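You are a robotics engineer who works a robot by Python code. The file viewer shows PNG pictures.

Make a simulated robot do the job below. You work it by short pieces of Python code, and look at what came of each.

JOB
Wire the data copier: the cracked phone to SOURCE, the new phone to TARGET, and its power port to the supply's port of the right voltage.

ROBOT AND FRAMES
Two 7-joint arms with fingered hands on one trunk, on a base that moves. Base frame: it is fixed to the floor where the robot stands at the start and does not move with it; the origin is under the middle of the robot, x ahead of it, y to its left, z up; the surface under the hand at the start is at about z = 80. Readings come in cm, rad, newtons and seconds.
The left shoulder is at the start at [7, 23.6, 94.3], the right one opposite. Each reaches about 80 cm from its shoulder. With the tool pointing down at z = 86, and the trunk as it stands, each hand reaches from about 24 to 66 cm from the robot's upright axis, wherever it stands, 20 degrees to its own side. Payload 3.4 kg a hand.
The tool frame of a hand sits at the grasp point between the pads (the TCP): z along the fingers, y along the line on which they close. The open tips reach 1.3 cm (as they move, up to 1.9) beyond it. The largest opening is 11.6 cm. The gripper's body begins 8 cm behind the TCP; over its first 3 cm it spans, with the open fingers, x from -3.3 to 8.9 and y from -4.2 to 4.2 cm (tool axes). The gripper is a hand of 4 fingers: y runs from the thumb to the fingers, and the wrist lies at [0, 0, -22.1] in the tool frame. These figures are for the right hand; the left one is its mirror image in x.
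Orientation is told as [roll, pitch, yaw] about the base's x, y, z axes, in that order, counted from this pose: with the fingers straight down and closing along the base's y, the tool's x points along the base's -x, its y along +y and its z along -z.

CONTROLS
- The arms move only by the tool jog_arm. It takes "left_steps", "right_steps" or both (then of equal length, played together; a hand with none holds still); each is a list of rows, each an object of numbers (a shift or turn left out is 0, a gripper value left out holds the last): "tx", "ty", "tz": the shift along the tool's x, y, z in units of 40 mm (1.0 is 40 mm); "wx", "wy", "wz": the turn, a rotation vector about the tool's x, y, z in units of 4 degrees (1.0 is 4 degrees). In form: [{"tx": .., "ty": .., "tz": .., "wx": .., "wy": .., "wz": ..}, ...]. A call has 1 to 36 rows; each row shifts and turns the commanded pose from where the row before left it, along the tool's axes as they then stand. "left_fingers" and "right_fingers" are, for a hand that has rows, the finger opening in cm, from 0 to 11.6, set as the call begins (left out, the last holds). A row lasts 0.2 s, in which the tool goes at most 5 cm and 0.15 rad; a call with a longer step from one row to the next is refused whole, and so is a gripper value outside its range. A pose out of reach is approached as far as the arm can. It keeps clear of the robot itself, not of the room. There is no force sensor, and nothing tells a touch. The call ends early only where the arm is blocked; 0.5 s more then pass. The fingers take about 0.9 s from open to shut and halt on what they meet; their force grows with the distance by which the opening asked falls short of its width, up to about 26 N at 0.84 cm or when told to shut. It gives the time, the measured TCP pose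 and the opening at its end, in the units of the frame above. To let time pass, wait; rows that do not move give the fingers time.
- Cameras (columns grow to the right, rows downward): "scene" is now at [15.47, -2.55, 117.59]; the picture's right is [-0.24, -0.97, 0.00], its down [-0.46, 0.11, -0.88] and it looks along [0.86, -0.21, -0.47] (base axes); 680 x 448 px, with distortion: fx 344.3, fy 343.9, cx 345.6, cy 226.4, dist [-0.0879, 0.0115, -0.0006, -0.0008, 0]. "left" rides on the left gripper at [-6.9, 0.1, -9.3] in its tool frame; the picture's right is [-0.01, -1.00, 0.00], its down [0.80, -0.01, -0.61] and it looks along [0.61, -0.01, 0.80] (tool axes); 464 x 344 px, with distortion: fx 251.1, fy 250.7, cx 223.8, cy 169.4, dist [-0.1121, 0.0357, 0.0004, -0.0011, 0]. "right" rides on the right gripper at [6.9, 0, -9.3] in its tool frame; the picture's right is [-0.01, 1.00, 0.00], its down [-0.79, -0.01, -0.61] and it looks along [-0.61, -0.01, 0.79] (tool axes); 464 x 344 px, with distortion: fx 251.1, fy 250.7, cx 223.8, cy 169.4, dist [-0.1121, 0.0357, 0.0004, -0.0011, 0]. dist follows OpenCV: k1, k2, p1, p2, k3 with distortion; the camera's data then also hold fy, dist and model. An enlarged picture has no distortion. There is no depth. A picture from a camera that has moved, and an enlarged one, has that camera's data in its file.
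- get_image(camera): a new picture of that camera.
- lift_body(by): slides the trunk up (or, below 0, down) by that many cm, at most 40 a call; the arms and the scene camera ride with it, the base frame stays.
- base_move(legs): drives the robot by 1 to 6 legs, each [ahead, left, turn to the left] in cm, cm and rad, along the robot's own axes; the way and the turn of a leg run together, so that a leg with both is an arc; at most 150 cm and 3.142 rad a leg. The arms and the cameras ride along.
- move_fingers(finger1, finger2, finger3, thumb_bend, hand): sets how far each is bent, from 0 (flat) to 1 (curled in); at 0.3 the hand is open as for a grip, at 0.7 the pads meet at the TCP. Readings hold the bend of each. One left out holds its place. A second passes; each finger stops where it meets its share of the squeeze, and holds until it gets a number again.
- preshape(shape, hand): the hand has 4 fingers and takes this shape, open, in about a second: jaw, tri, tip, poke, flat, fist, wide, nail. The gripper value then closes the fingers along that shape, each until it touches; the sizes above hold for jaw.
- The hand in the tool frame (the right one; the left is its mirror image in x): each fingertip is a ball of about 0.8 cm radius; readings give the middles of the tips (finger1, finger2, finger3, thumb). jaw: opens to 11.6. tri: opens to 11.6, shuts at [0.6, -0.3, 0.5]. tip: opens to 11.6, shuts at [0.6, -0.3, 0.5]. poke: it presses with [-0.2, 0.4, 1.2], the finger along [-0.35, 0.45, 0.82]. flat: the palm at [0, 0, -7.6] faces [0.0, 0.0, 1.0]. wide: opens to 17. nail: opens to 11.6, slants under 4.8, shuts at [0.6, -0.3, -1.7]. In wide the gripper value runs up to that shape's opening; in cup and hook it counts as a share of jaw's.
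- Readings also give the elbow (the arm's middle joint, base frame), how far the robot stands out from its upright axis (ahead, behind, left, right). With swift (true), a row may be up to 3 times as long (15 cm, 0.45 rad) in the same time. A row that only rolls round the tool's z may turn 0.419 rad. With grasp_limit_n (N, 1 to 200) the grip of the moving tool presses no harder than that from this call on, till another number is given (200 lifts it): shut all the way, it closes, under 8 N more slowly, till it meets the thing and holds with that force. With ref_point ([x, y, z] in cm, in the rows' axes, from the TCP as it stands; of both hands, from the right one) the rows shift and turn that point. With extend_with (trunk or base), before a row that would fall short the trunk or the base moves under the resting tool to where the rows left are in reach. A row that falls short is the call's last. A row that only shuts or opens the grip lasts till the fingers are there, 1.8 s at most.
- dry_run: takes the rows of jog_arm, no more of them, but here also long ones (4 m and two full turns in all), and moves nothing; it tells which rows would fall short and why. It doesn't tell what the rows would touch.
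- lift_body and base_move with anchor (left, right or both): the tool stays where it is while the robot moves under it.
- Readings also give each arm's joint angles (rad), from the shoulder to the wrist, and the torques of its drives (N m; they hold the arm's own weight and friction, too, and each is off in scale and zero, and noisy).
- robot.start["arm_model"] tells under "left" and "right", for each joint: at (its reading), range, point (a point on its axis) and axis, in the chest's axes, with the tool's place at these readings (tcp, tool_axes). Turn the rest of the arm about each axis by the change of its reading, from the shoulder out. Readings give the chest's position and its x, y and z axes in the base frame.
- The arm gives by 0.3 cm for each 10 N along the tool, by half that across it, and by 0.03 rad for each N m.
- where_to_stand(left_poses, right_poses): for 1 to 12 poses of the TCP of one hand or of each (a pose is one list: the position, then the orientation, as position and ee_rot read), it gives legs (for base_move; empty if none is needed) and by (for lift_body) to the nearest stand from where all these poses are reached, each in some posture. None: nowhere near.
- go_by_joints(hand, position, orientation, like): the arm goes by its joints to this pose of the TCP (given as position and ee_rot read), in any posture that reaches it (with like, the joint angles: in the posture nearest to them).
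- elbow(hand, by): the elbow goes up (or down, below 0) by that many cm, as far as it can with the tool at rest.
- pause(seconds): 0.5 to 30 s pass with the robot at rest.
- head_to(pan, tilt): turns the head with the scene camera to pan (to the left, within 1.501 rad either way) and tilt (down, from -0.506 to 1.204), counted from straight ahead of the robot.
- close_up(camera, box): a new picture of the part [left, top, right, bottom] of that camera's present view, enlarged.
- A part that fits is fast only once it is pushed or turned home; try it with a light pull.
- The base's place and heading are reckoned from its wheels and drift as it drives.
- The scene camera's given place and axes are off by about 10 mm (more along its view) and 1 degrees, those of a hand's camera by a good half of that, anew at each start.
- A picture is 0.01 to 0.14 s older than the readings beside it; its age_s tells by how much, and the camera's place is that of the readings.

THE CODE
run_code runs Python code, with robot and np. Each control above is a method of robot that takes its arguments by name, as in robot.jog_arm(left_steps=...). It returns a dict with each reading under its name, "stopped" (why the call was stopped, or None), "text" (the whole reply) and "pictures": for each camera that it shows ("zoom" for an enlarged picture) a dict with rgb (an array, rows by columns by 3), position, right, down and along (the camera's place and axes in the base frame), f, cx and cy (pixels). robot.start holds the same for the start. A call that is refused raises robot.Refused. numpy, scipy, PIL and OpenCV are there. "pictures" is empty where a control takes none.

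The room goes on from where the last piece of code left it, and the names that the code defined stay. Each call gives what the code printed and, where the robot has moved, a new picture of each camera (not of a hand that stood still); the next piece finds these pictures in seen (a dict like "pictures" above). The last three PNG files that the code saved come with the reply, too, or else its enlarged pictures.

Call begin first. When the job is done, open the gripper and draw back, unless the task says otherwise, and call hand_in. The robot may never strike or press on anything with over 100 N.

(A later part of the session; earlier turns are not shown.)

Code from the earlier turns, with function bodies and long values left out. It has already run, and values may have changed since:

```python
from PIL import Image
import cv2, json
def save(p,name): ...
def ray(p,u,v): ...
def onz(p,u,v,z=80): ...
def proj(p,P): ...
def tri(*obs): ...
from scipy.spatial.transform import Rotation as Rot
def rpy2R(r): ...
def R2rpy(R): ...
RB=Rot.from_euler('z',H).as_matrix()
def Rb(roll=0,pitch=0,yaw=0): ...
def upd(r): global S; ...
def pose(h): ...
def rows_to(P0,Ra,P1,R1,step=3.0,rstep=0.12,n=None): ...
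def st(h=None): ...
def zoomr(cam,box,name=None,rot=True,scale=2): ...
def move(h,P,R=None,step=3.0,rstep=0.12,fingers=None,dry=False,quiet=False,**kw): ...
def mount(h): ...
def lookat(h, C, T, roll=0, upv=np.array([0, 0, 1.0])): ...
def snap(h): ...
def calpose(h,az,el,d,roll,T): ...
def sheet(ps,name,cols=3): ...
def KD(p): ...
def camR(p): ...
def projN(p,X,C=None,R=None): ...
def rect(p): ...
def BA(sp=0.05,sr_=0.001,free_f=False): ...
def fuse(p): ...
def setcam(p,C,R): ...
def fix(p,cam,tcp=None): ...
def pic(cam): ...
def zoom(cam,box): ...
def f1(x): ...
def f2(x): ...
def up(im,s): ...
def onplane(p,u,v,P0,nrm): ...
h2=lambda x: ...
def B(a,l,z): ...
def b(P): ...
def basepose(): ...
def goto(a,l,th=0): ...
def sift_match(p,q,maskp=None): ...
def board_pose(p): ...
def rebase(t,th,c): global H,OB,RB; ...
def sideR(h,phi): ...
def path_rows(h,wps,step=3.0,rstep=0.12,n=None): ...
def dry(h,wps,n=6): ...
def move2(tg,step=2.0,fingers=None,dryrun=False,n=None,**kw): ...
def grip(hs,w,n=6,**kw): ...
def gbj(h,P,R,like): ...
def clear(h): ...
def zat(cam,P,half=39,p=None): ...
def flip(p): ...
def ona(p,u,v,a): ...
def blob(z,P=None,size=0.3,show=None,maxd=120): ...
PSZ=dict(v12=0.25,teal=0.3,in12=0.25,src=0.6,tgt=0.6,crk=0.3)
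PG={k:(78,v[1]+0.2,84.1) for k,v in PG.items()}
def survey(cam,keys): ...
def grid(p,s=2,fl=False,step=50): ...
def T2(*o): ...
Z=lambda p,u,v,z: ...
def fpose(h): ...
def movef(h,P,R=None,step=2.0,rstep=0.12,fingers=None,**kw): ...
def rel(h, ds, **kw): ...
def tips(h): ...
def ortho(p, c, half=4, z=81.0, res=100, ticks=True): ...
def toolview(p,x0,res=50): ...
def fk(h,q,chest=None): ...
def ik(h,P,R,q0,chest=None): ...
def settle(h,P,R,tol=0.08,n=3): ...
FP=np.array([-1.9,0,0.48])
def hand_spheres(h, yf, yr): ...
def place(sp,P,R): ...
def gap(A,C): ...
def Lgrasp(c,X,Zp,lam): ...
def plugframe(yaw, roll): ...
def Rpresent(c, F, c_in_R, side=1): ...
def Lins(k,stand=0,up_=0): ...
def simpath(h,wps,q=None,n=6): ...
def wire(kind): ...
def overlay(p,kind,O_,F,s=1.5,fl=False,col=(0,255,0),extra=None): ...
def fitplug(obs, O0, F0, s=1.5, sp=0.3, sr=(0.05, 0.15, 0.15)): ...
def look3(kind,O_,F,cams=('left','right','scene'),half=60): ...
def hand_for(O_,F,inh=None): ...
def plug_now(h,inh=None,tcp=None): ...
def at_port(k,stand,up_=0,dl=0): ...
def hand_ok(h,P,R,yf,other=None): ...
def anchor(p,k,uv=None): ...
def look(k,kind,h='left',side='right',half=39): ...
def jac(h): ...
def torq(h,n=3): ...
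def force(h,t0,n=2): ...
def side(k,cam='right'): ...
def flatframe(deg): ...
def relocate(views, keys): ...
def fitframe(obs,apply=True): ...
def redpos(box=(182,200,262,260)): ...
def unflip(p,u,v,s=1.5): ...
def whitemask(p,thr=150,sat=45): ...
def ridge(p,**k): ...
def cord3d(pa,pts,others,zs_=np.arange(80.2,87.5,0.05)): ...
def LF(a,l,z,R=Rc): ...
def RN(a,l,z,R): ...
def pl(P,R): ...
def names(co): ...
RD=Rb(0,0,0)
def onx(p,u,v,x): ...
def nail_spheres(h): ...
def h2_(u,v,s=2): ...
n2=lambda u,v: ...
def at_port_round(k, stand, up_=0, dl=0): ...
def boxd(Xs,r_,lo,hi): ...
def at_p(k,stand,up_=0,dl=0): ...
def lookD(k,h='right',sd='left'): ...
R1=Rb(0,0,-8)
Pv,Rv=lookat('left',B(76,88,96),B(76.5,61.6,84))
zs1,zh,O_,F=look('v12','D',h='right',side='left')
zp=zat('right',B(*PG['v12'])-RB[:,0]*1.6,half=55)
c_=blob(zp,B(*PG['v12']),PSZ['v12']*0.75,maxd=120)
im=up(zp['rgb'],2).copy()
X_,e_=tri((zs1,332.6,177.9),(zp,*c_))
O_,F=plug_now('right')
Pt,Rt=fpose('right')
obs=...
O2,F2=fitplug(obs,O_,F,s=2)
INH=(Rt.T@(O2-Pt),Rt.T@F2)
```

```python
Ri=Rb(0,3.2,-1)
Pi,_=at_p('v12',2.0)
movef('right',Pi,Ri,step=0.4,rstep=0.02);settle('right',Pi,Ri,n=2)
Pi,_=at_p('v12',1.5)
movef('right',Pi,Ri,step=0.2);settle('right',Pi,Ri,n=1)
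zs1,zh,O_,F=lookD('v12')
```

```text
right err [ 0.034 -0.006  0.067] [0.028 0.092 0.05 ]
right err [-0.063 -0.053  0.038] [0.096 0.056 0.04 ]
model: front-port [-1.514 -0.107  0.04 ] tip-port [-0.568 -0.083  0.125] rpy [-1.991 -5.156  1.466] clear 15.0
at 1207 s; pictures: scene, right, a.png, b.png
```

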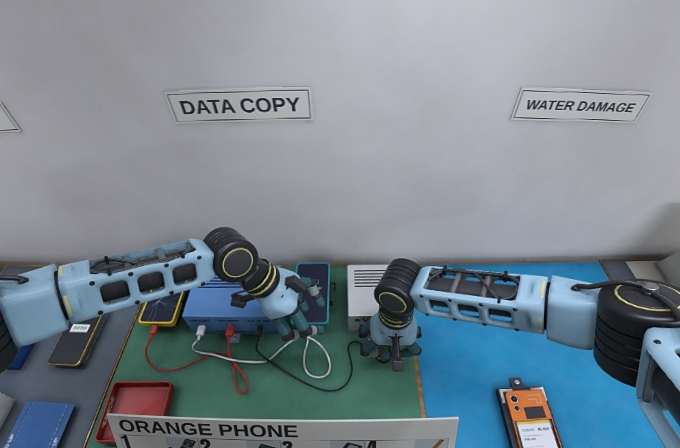

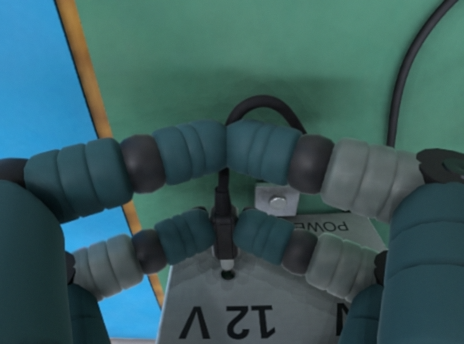

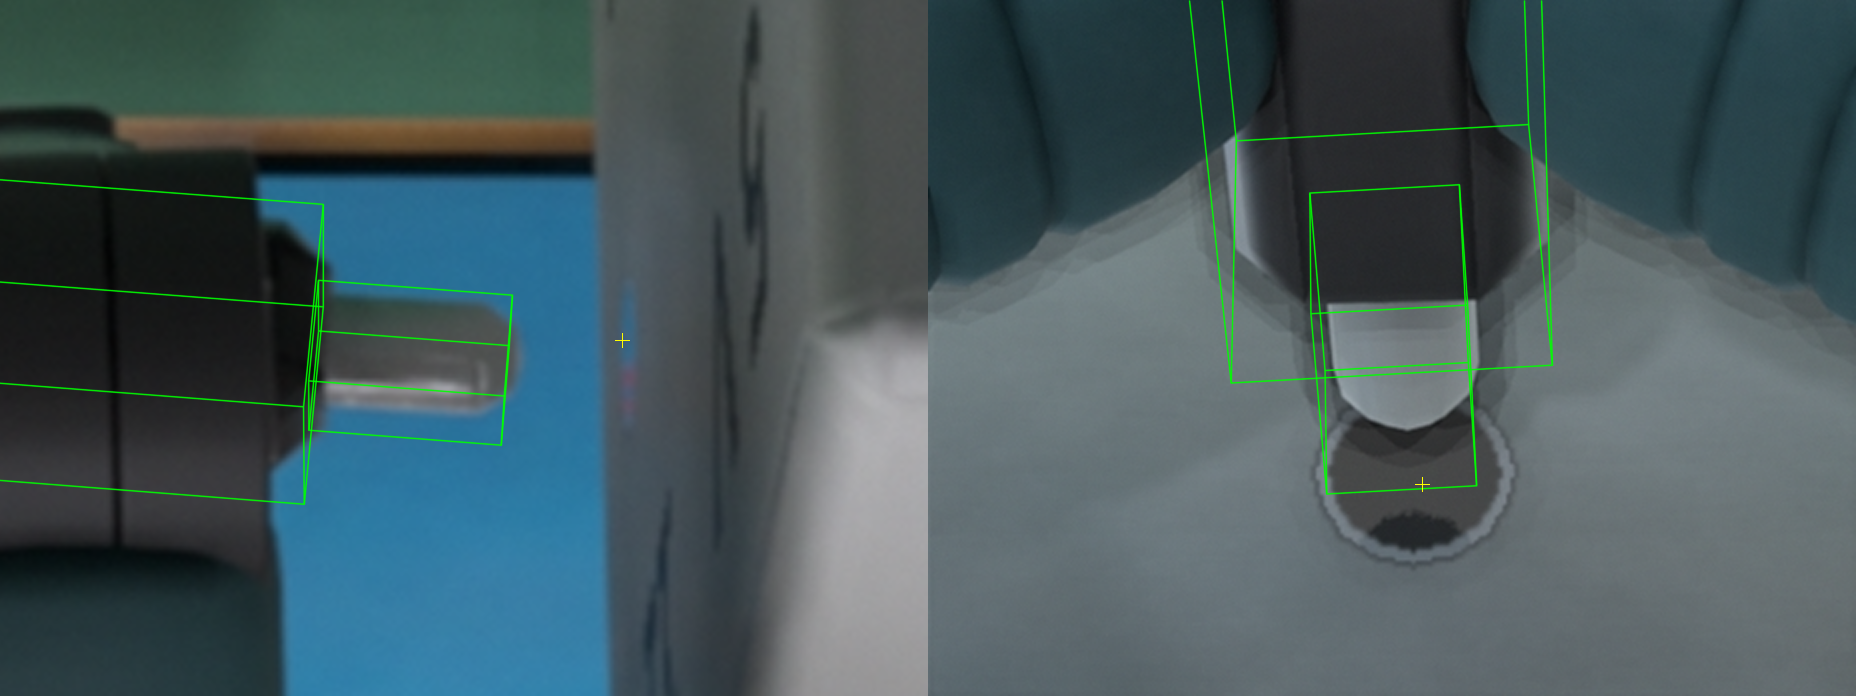

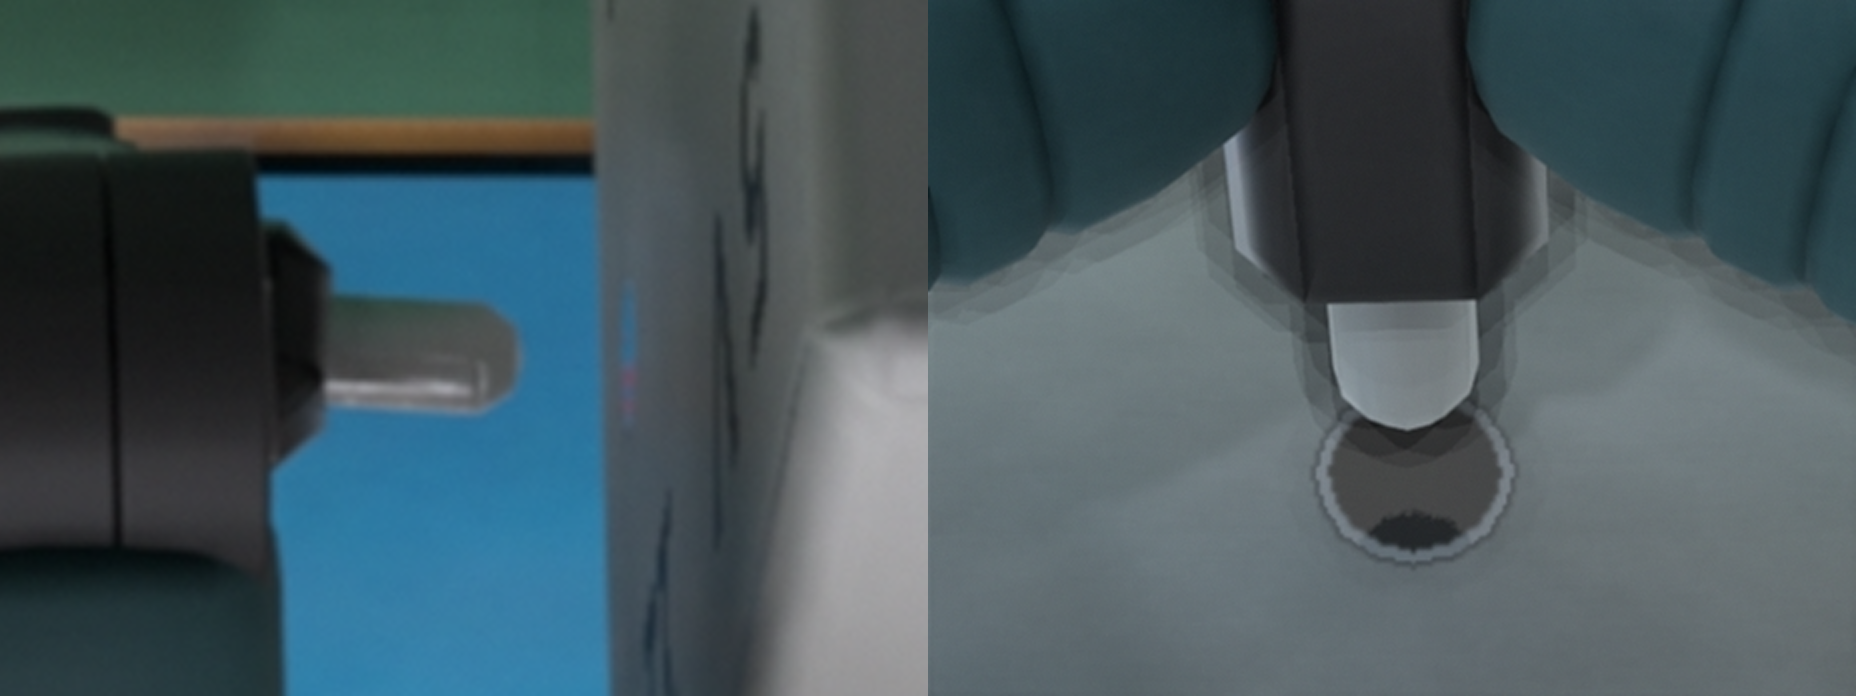

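```python
t0=torq('right',3)
for i in range(4):
    rel('right',[(0.24,0.035 if i==0 else 0.005,0.0 if i<2 else 0.01)])
    f=force('right',t0)
    print(b(plug_now('right')[0])-PG['v12'])
    if f[0]>6: break
zs1,zh,O_,F=lookD('v12')
```

```text
push N [ 0.   0.  -0.1] dtau [-0.   -0.   -0.02 -0.02 -0.01  0.   -0.  ]
[-1.328 -0.15   0.048]
push N [ 0.  -0.1  0.1] dtau [ 0.09  0.01 -0.02 -0.04 -0.   -0.01 -0.01]
[-1.206 -0.036  0.095]
push N [1.8 0.2 1.7] dtau [ 1.7  -0.01  0.54 -0.16 -0.3   0.23 -0.01]
[-0.812 -0.064  0.138]
push N [3.3 0.3 2.2] dtau [ 2.76 -0.01  0.77 -0.43 -0.55  0.42 -0.02]
[-0.774 -0.01   0.211]
model: front-port [-0.77  -0.008  0.211] tip-port [0.176 0.017 0.298] rpy [-1.913 -5.258  1.491] clear 15.3
at 1221 s; pictures: scene, right, a.png, b.png
```

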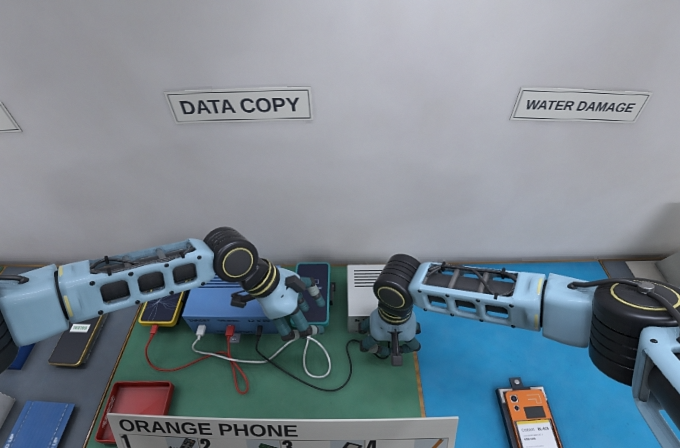

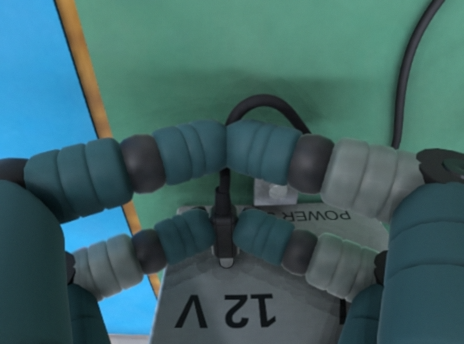

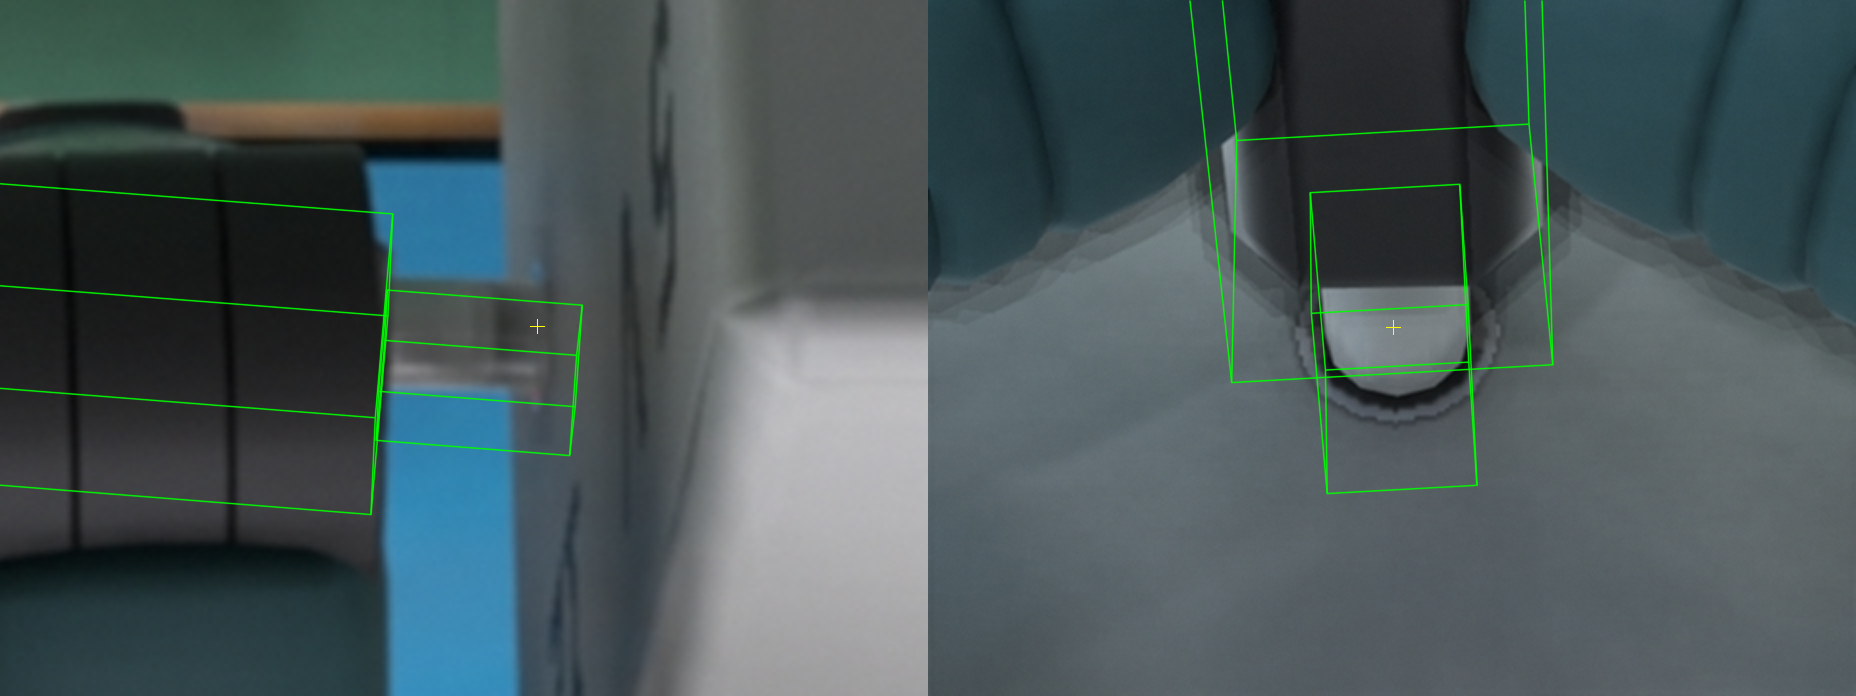

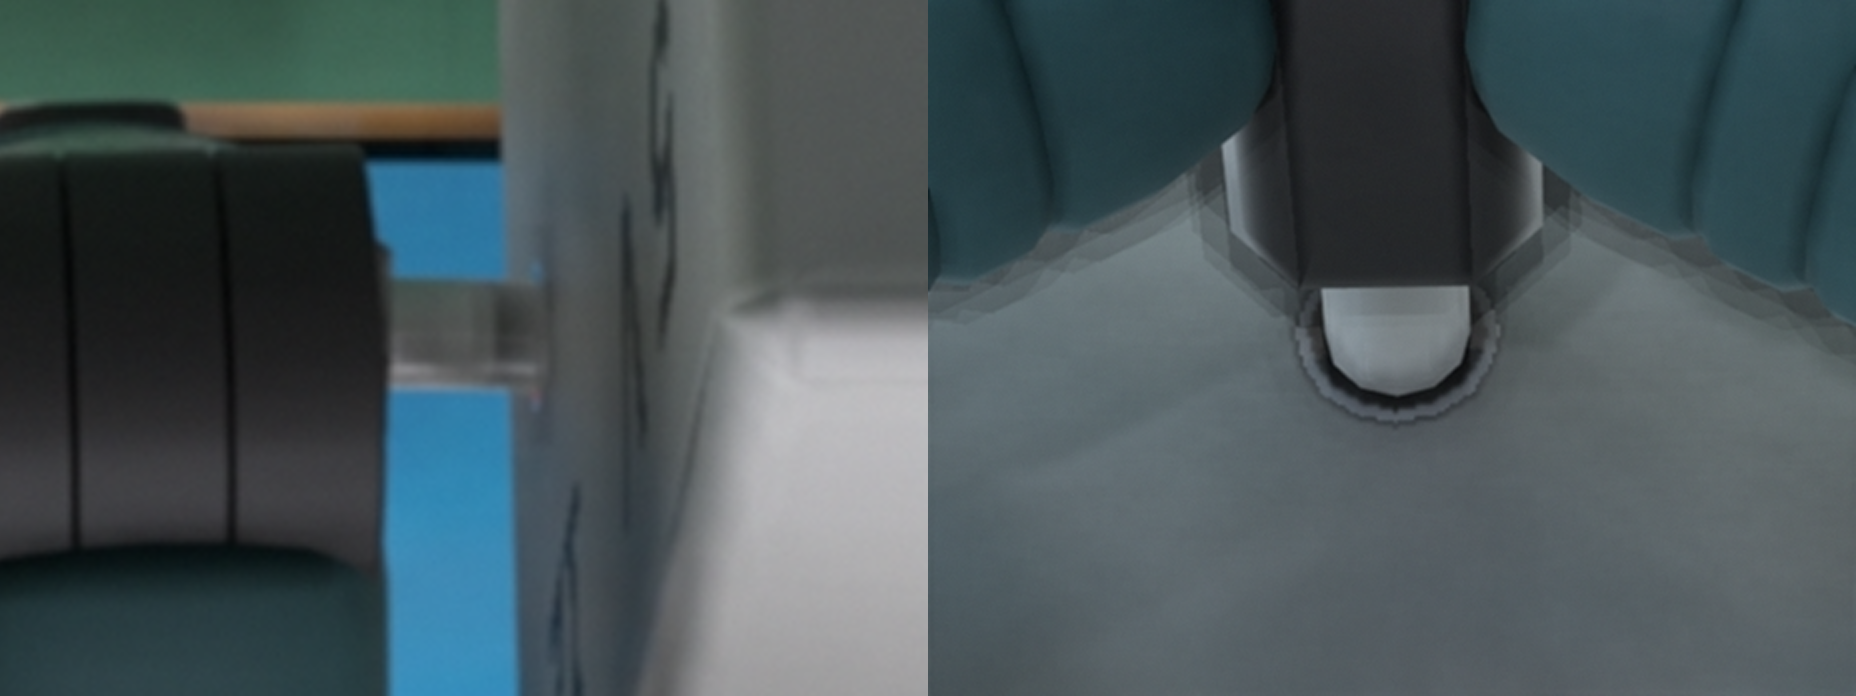

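```python
for i in range(7):
    rel('right',[(0.2,0.0,-0.025 if f[2]>1.5 else 0)])
    f=force('right',t0)
    d_=b(plug_now('right')[0])-PG['v12'];print(d_)
    if f[0]>13.5: break
zs1,zh,O_,F=lookD('v12')
```

```text
push N [4.8 0.2 2.8] dtau [ 3.85  0.32  1.12 -0.67 -0.83  0.6  -0.03]
[-0.597 -0.083  0.067]
push N [ 8.  -0.7  4.1] dtau [ 6.03  1.17  1.55 -1.45 -1.51  0.79 -0.  ]
[-0.422 -0.042  0.095]
push N [ 9.8 -0.2  4. ] dtau [ 6.97  1.14  1.93 -1.63 -1.79  1.12 -0.03]
[-0.483  0.025 -0.007]
push N [12.1 -0.5  5.1] dtau [ 8.69  1.34  2.28 -2.15 -2.27  1.31 -0.02]
[-0.339 -0.018  0.015]
push N [11.6 -0.7  3.4] dtau [ 7.69  1.39  1.85 -2.38 -2.15  1.22 -0.03]
[-0.216  0.005 -0.013]
push N [11.5 -1.   3.7] dtau [ 7.76  1.71  1.76 -2.28 -2.2   1.17 -0.01]
[0.143 0.047 0.041]
push N [16.6 -1.   2.9] dtau [10.1   2.69  2.26 -3.23 -3.16  1.85 -0.03]
[ 0.058 -0.043 -0.055]
model: front-port [ 0.063 -0.044 -0.051] tip-port [ 1.008 -0.017  0.043] rpy [-1.977 -5.703  1.649] clear 15.4
at 1232 s; pictures: scene, right, a.png, b.png
```

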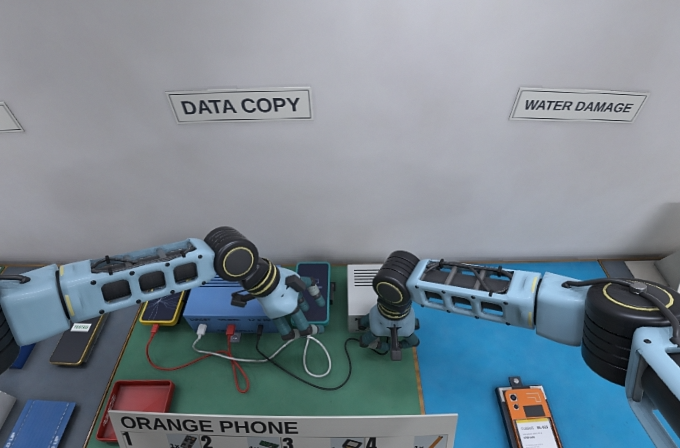

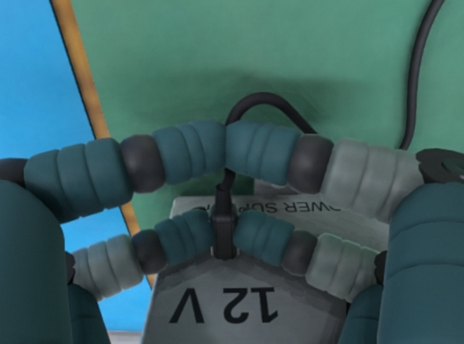

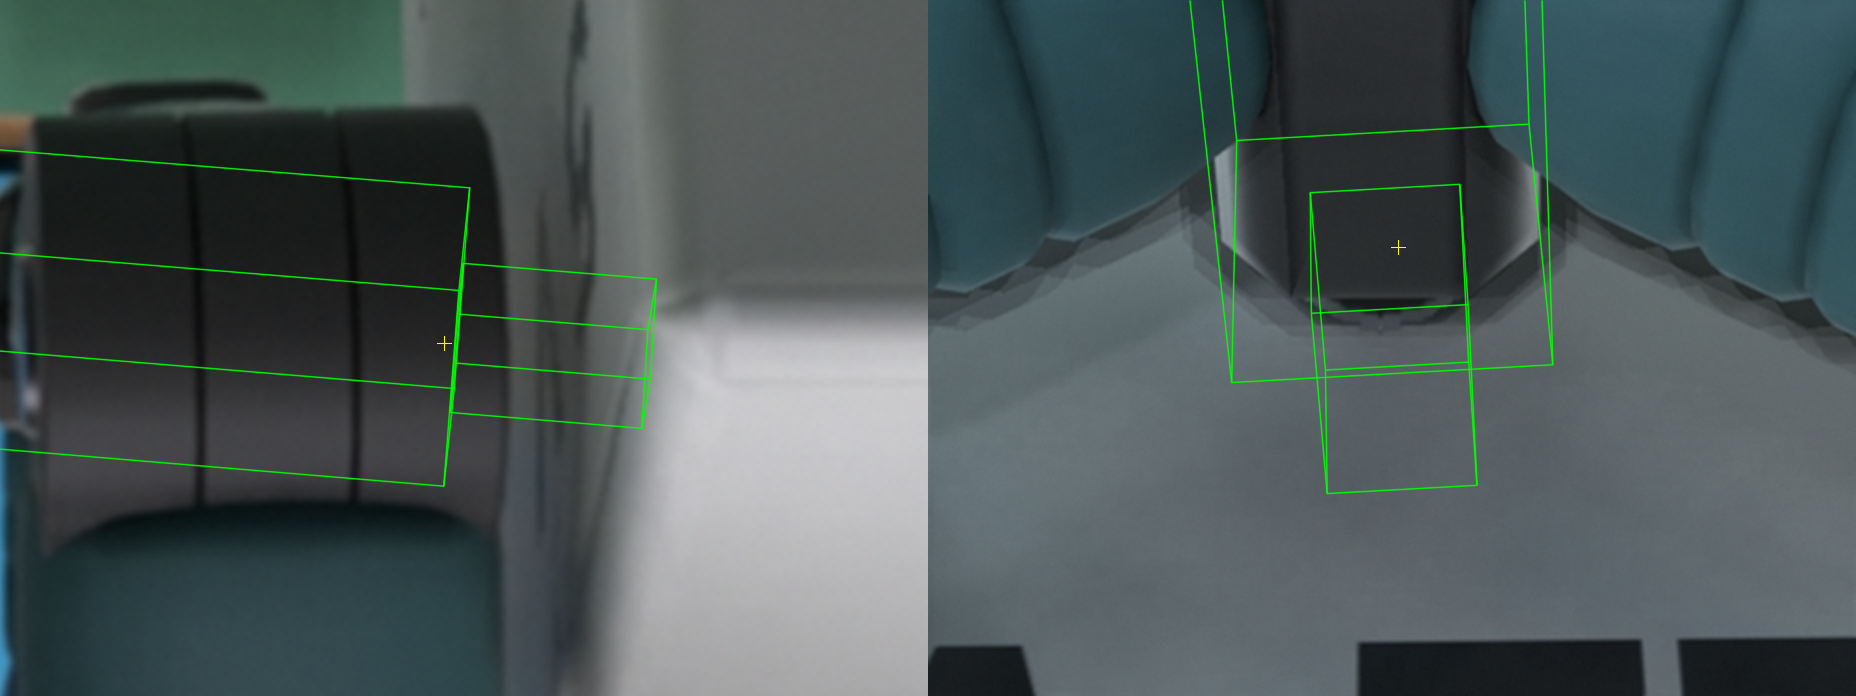

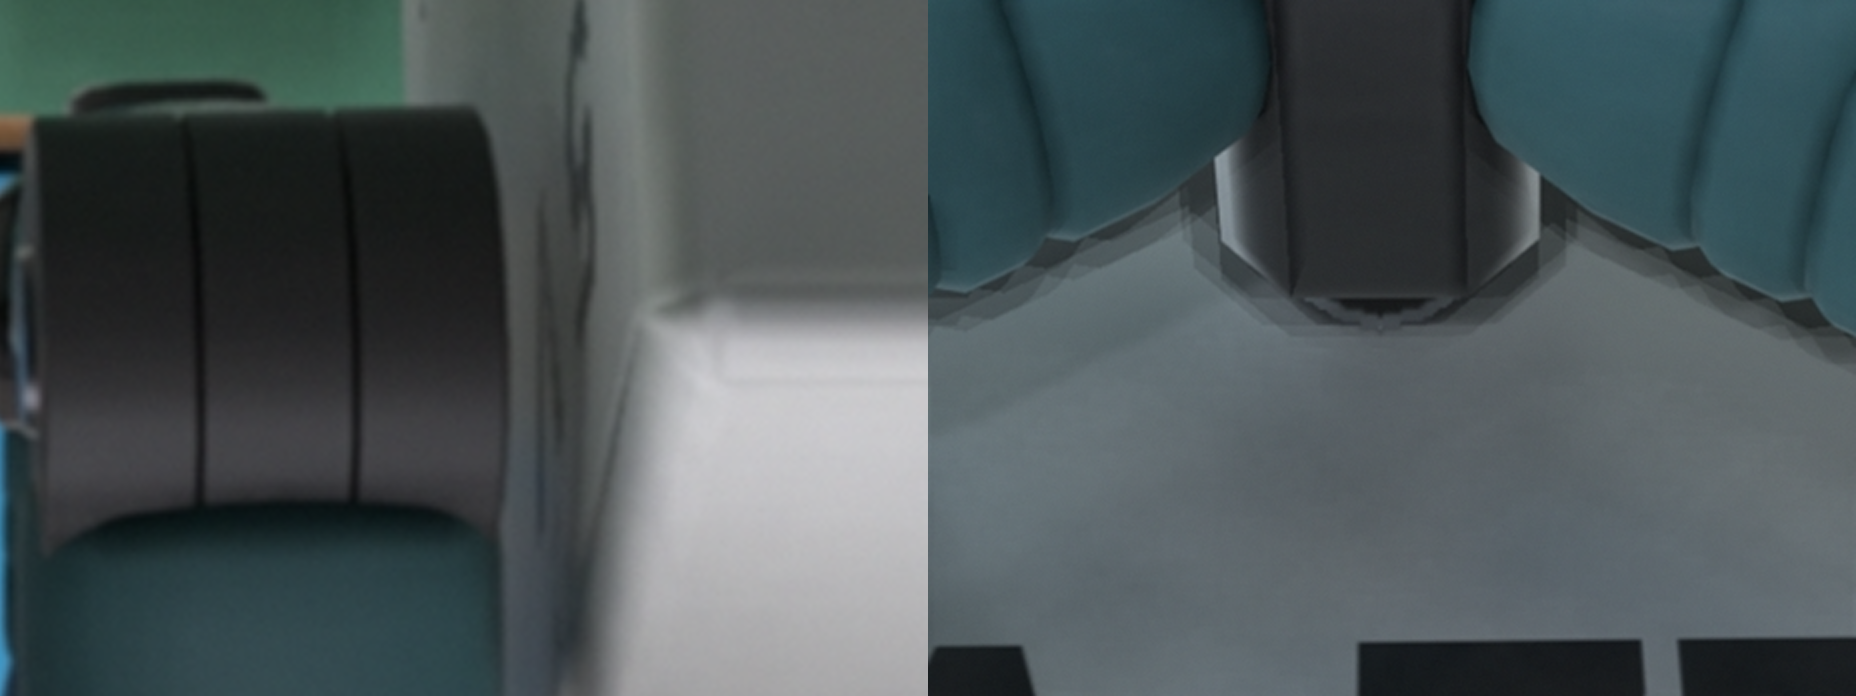

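```python
def zplug(): 
    O_,F=plug_now('right');return up(zat('right',O_+F[:,0]*0.5,half=39)['rgb'][80:230,132:332],3)
ims=[zplug()]
rel('right',[(0.14,0.0,-0.01)]);f=force('right',t0);print(b(plug_now('right')[0])-PG['v12'])
ims.append(zplug())
for i in range(7):
    d=-min(0.25,max(0.08,(f[0]+3)/25))
    rel('right',[(d,0,0.01)]);f=force('right',t0);print(round(d,2),b(plug_now('right')[0])-PG['v12'])
    if f[0]<-2: break
ims.append(zplug())
sheet(ims,'a.png',3)
```

```text
push N [19.2 -0.9  4.9] dtau [12.4   2.7   2.95 -3.55 -3.59  2.18 -0.04]
[ 0.099 -0.044 -0.011]
push N [16.2 -0.6  3.8] dtau [10.31  1.96  2.44 -3.02 -3.06  1.82 -0.05]
-0.25 [ 0.143 -0.039  0.01 ]
push N [ 9.5 -0.3 -0.6] dtau [ 4.84  1.26  0.9  -2.09 -1.81  1.06 -0.02]
-0.25 [ 0.102 -0.037  0.001]
push N [ 3.9 -0.4 -0.2] dtau [ 2.11  0.46  0.26 -1.02 -0.78  0.36 -0.02]
-0.25 [ 0.062 -0.017  0.054]
push N [-1.  -0.1 -3.7] dtau [-2.04 -0.03 -0.96 -0.28  0.13 -0.17 -0.02]
-0.25 [ 0.023 -0.017  0.027]
push N [-2.6 -0.8 -2.7] dtau [-2.48  0.19 -1.19 -0.01  0.38 -0.47  0.01]
-0.08 [-0.034 -0.022  0.037]
at 1242 s; pictures: scene, a.png
```

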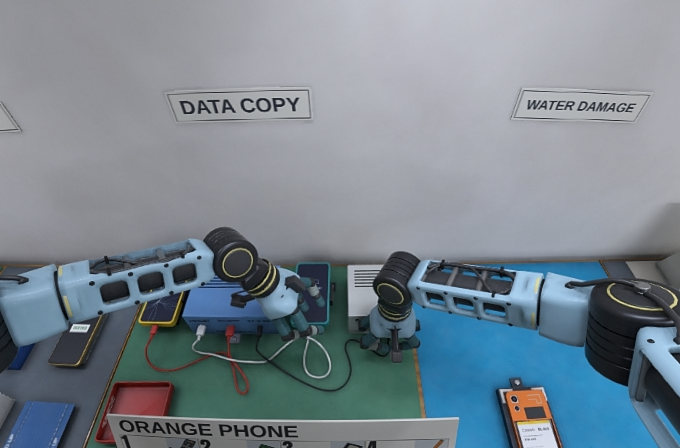

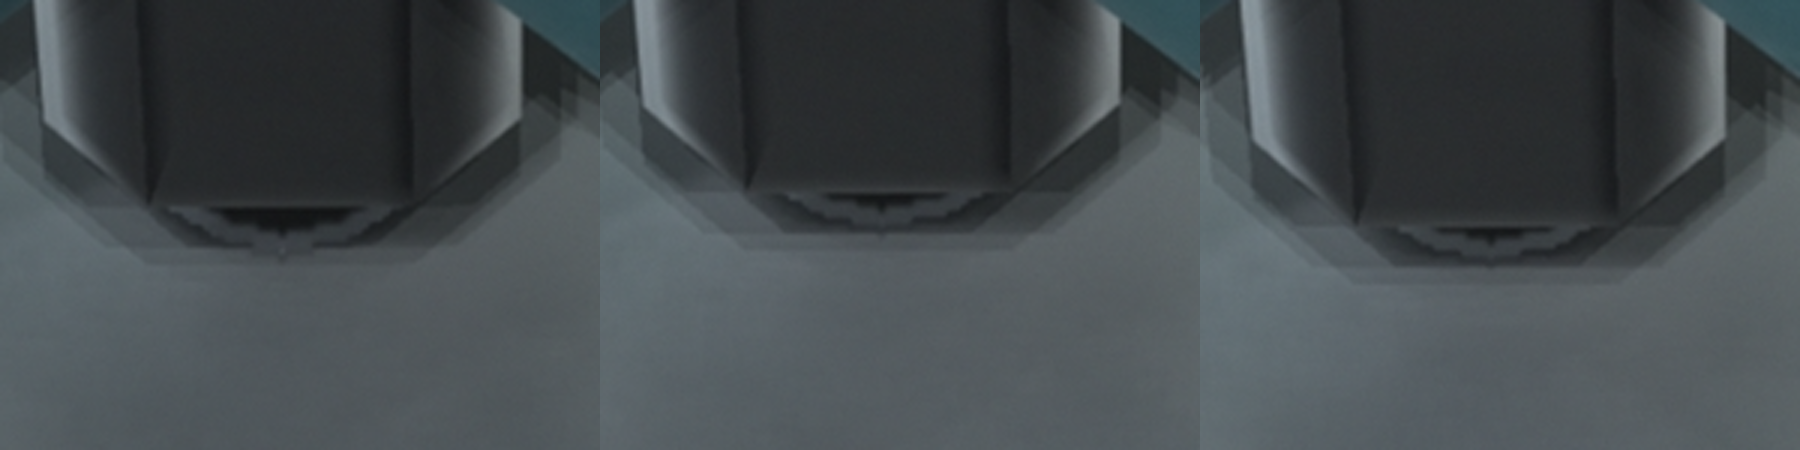

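```python
rel('right',[(0.12,0,0.03)]);f=force('right',t0)
grip('right',2.4,n=6)
zB=zat('right',B(*PG['v12']),half=50)
rel('right',[(-0.1,0,0.5)]*4)
rel('right',[(-0.25,0,1.2)]*4)
upd(robot.pause(seconds=0.5))
zC=side('v12','left')
sheet([up(flip(zB),2),up(flip(zC),2)],'a.png',2)
u_,v_=projN(zC,B(*PG['v12']))[0].astype(int)
Image.fromarray(up(zC['rgb'][v_-50:v_+50,u_-100:u_+40],8)).save('b.png')
st('right');print(clear('right'))
```

```text
push N [-0.8 -1.5 -1.8] dtau [-1.11  1.02 -0.92 -0.38 -0.02 -0.34  0.02]
right width 2.48 [[1.86, 2.14, -1.82], [-1.87, 2.06, -1.78], [-1.89, -2.09, -1.71], [1.88, -2.0, -1.76]] [0.66, 0.67, 0.66, 0.48]
right bench [72.895 61.384 88.97 ] rpy [-0.057  2.922 -1.06 ] w 2.47 q [ 1.213  0.478 -1.695  1.578  1.283 -1.311 -0.407] elbow [ 59.381  35.753 120.51 ]
base [29.268 69.83 ] -0.012 chest z 129.69 t 1247.8
17.2
at 1248 s; pictures: scene, right, a.png, b.png
```

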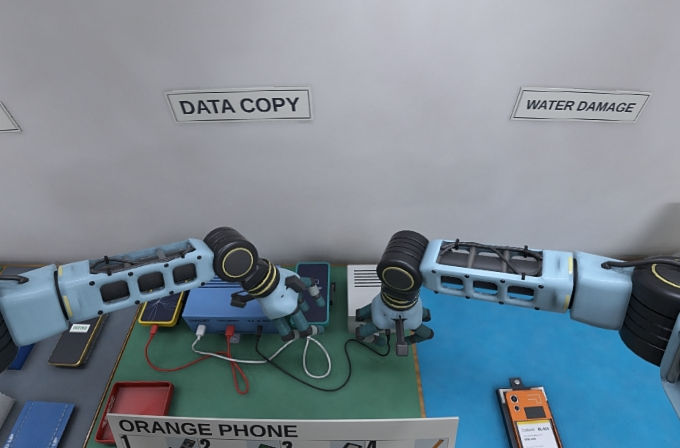

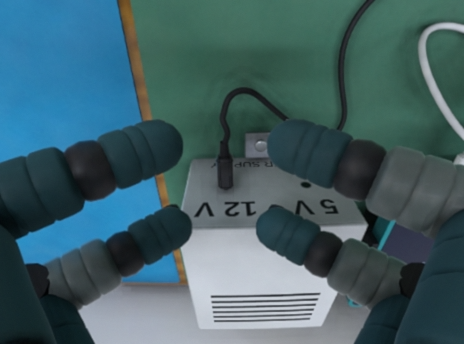

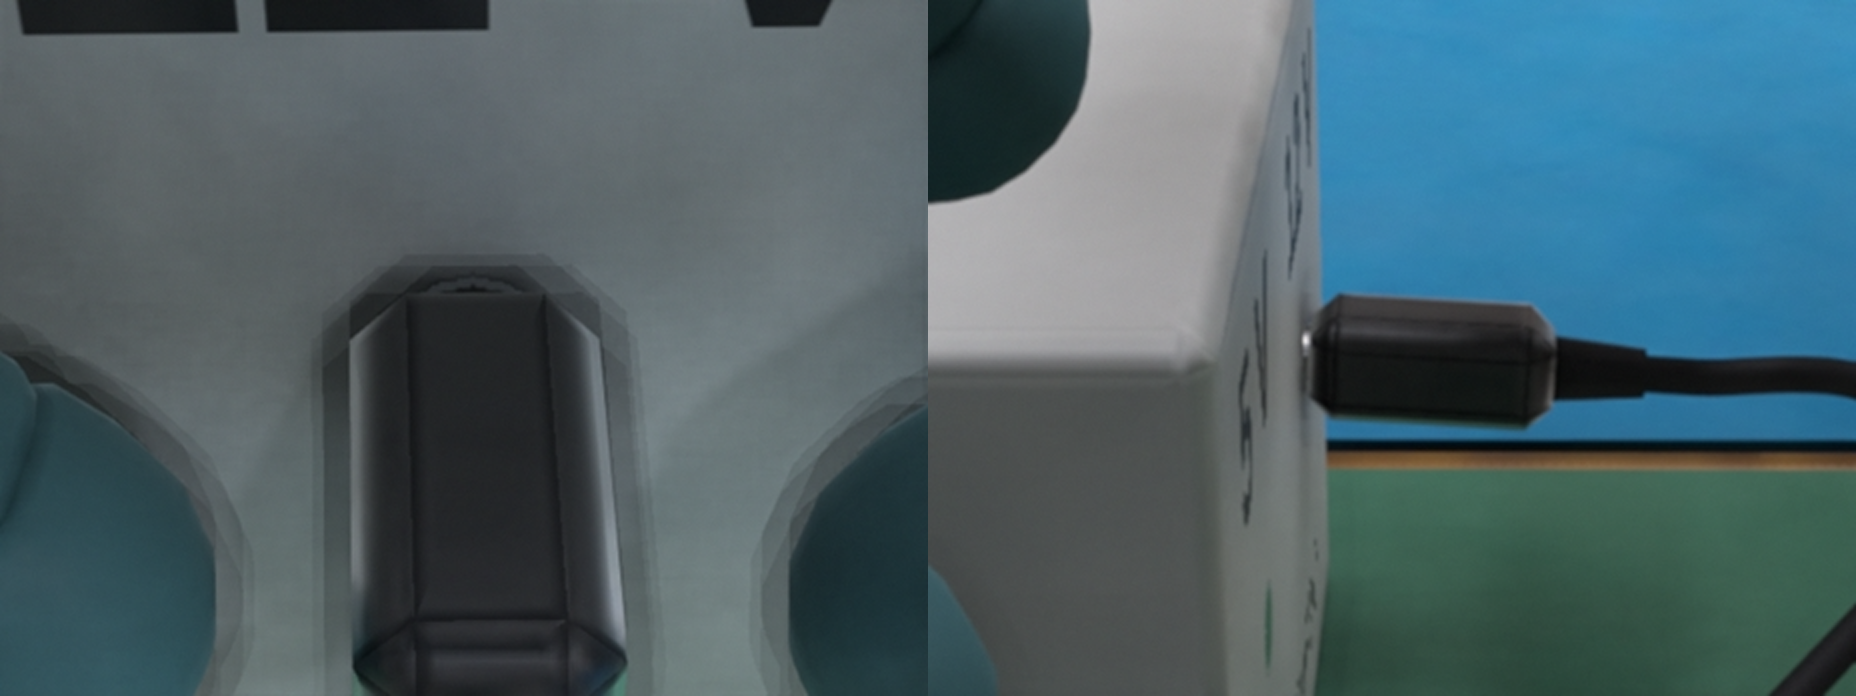

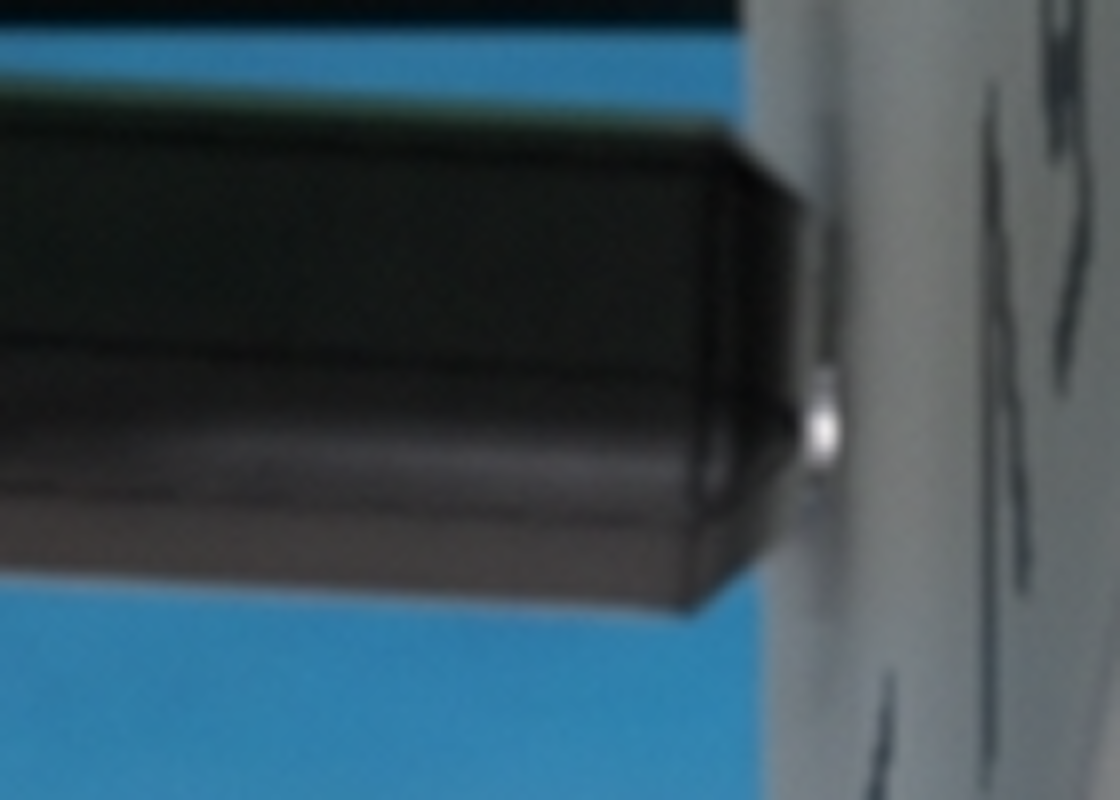

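```python
move('right',RN(72,55,100,RD),RD,step=2)
def gapview(k,dl=22,dz=13,h='left',a=77.3):
    Pv,Rv=lookat(h,B(a,PG[k][1]+dl,84+dz),B(77.3,PG[k][1],84))
    ok=hand_ok(h,Pv,Rv,2.8)
    if min(list(ok.values())+[9])<1.2: print('too tight',k,ok);return None
    P0,_=pose(h)
    move(h,np.r_[P0[:2],max(P0[2],Pv[2])+3],step=2);move(h,np.r_[Pv[:2],max(P0[2],Pv[2])+3],Rv,step=2.5);move(h,Pv,Rv,step=1.5);upd(robot.pause(seconds=0.7))
    z=zat(h,B(*PG[k])-RB[:,0]*0.8,half=39);print(k,clear(h),ok)
    u_,v_=projN(z,B(*PG[k]))[0].astype(int)
    im=z['rgb'][v_-60:v_+60,u_-75:u_+35] if h=='left' else z['rgb'][v_-60:v_+60,u_-35:u_+75]
    return up((255*(im/255.)**0.6).astype(np.uint8),5.5)
ims=[gapview('v12',dz=14),gapview('in12',dz=14)]
sheet([i for i in ims if i is not None],'a.png',2)
```

```text
v12 16.1 {'supply': 3.0, 'teal': 4.6}
in12 19.9 {'copier': 1.6}
at 1260 s; pictures: scene, right, left, a.png
```

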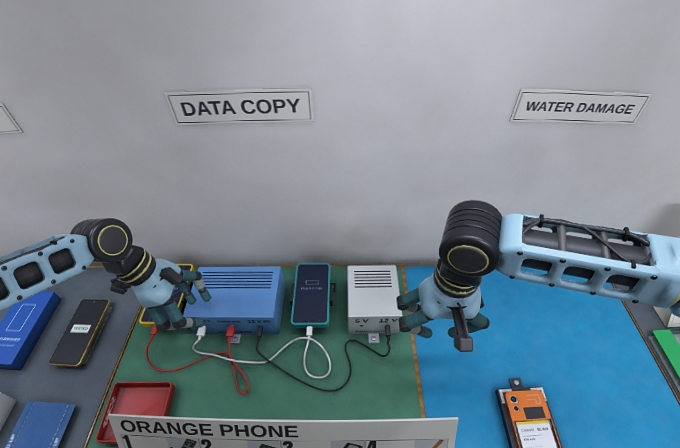

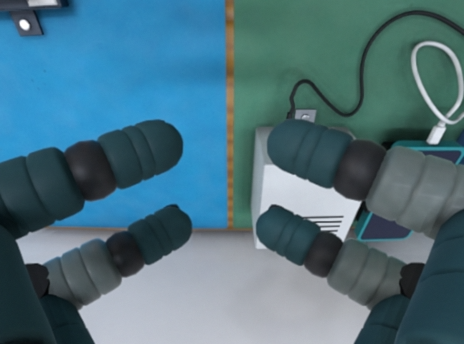

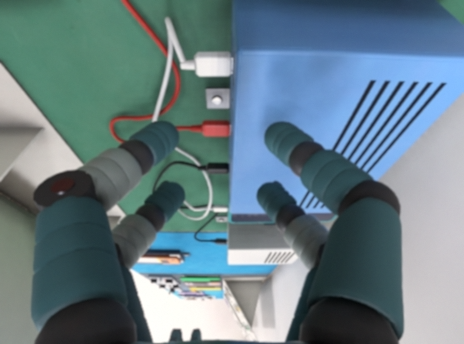

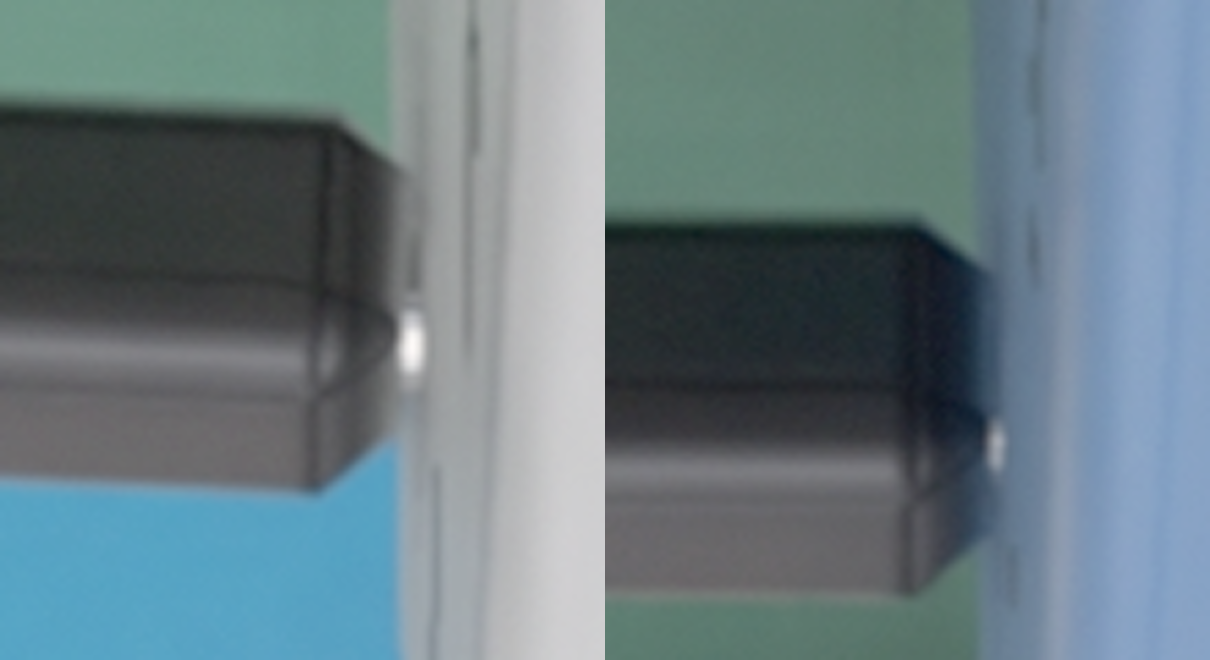

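```python
Pv,Rv=lookat('left',B(77,85,97),B(76.8,61.5,84));print(hand_ok('left',Pv,Rv,2.8))
P0,_=pose('left');move('left',P0+[0,0,4],step=2);move('left',np.r_[Pv[:2],P0[2]+4],Rv,step=2.5);move('left',Pv,Rv,step=1.5)
upd(robot.preshape(shape='jaw',hand='right'));grip('right',2.4,n=7)
Rj=Rb(0,-18,0)
def RJ(a,l,z,R=None): return B(a,l,z)-(Rj if R is None else R)@np.array(FP)
tg=(PG['v12'][0]-1.65,PG['v12'][1],83.97)
print(hand_ok('right',RJ(*tg),Rj,2.0,other=place(hand_spheres('left',2.8,2.8),Pv,Rv)))
simpath('right',[(RJ(75,tg[1],92),Rj),(RJ(*tg),Rj)])
move('right',RJ(75,tg[1],93),Rj,step=2)
move('right',RJ(tg[0]-0.3,tg[1],86),Rj,step=1)
movef('right',RJ(*tg),Rj,step=0.4);settle('right',RJ(*tg),Rj,n=1)
zh=zat('right',B(*tg),half=60);zs1=zat('left',B(*tg),half=45)
sheet([up(flip(zh),2),up(flip(zs1),2)],'a.png',2);print(tips('right'),clear('right'))
```

```text
{'supply': 3.2, 'teal': 4.2}
right width 2.44 [[1.93, 2.03, 0.33], [-1.92, 2.02, 0.4], [-1.92, -2.01, 0.5], [1.85, -1.97, 0.52]] [0.62, 0.62, 0.62, 0.62]
{'table': 1.8, 'supply': 0.7, 'other': 5.4}
right [73.  61.4 91.9] q [ 1.24  0.59 -1.75  1.92  0.85 -1.29 -0.09] err 0.0 board 13.3 elbow [ 59.  33. 121.]
right [74.5 61.4 83.8] q [ 1.11  0.5  -1.82  1.67  0.75 -1.12 -0.12] err 0.0 board 11.3 elbow [ 58.  35. 118.]
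right err [0.039 0.033 0.061] [ 0.167  0.383 -0.127]
[[72.816 63.441 83.007]
 [76.507 63.42  84.106]
 [76.528 59.39  83.999]
 [72.941 59.442 82.839]] 11.4
at 1276 s; pictures: scene, right, left, a.png
```

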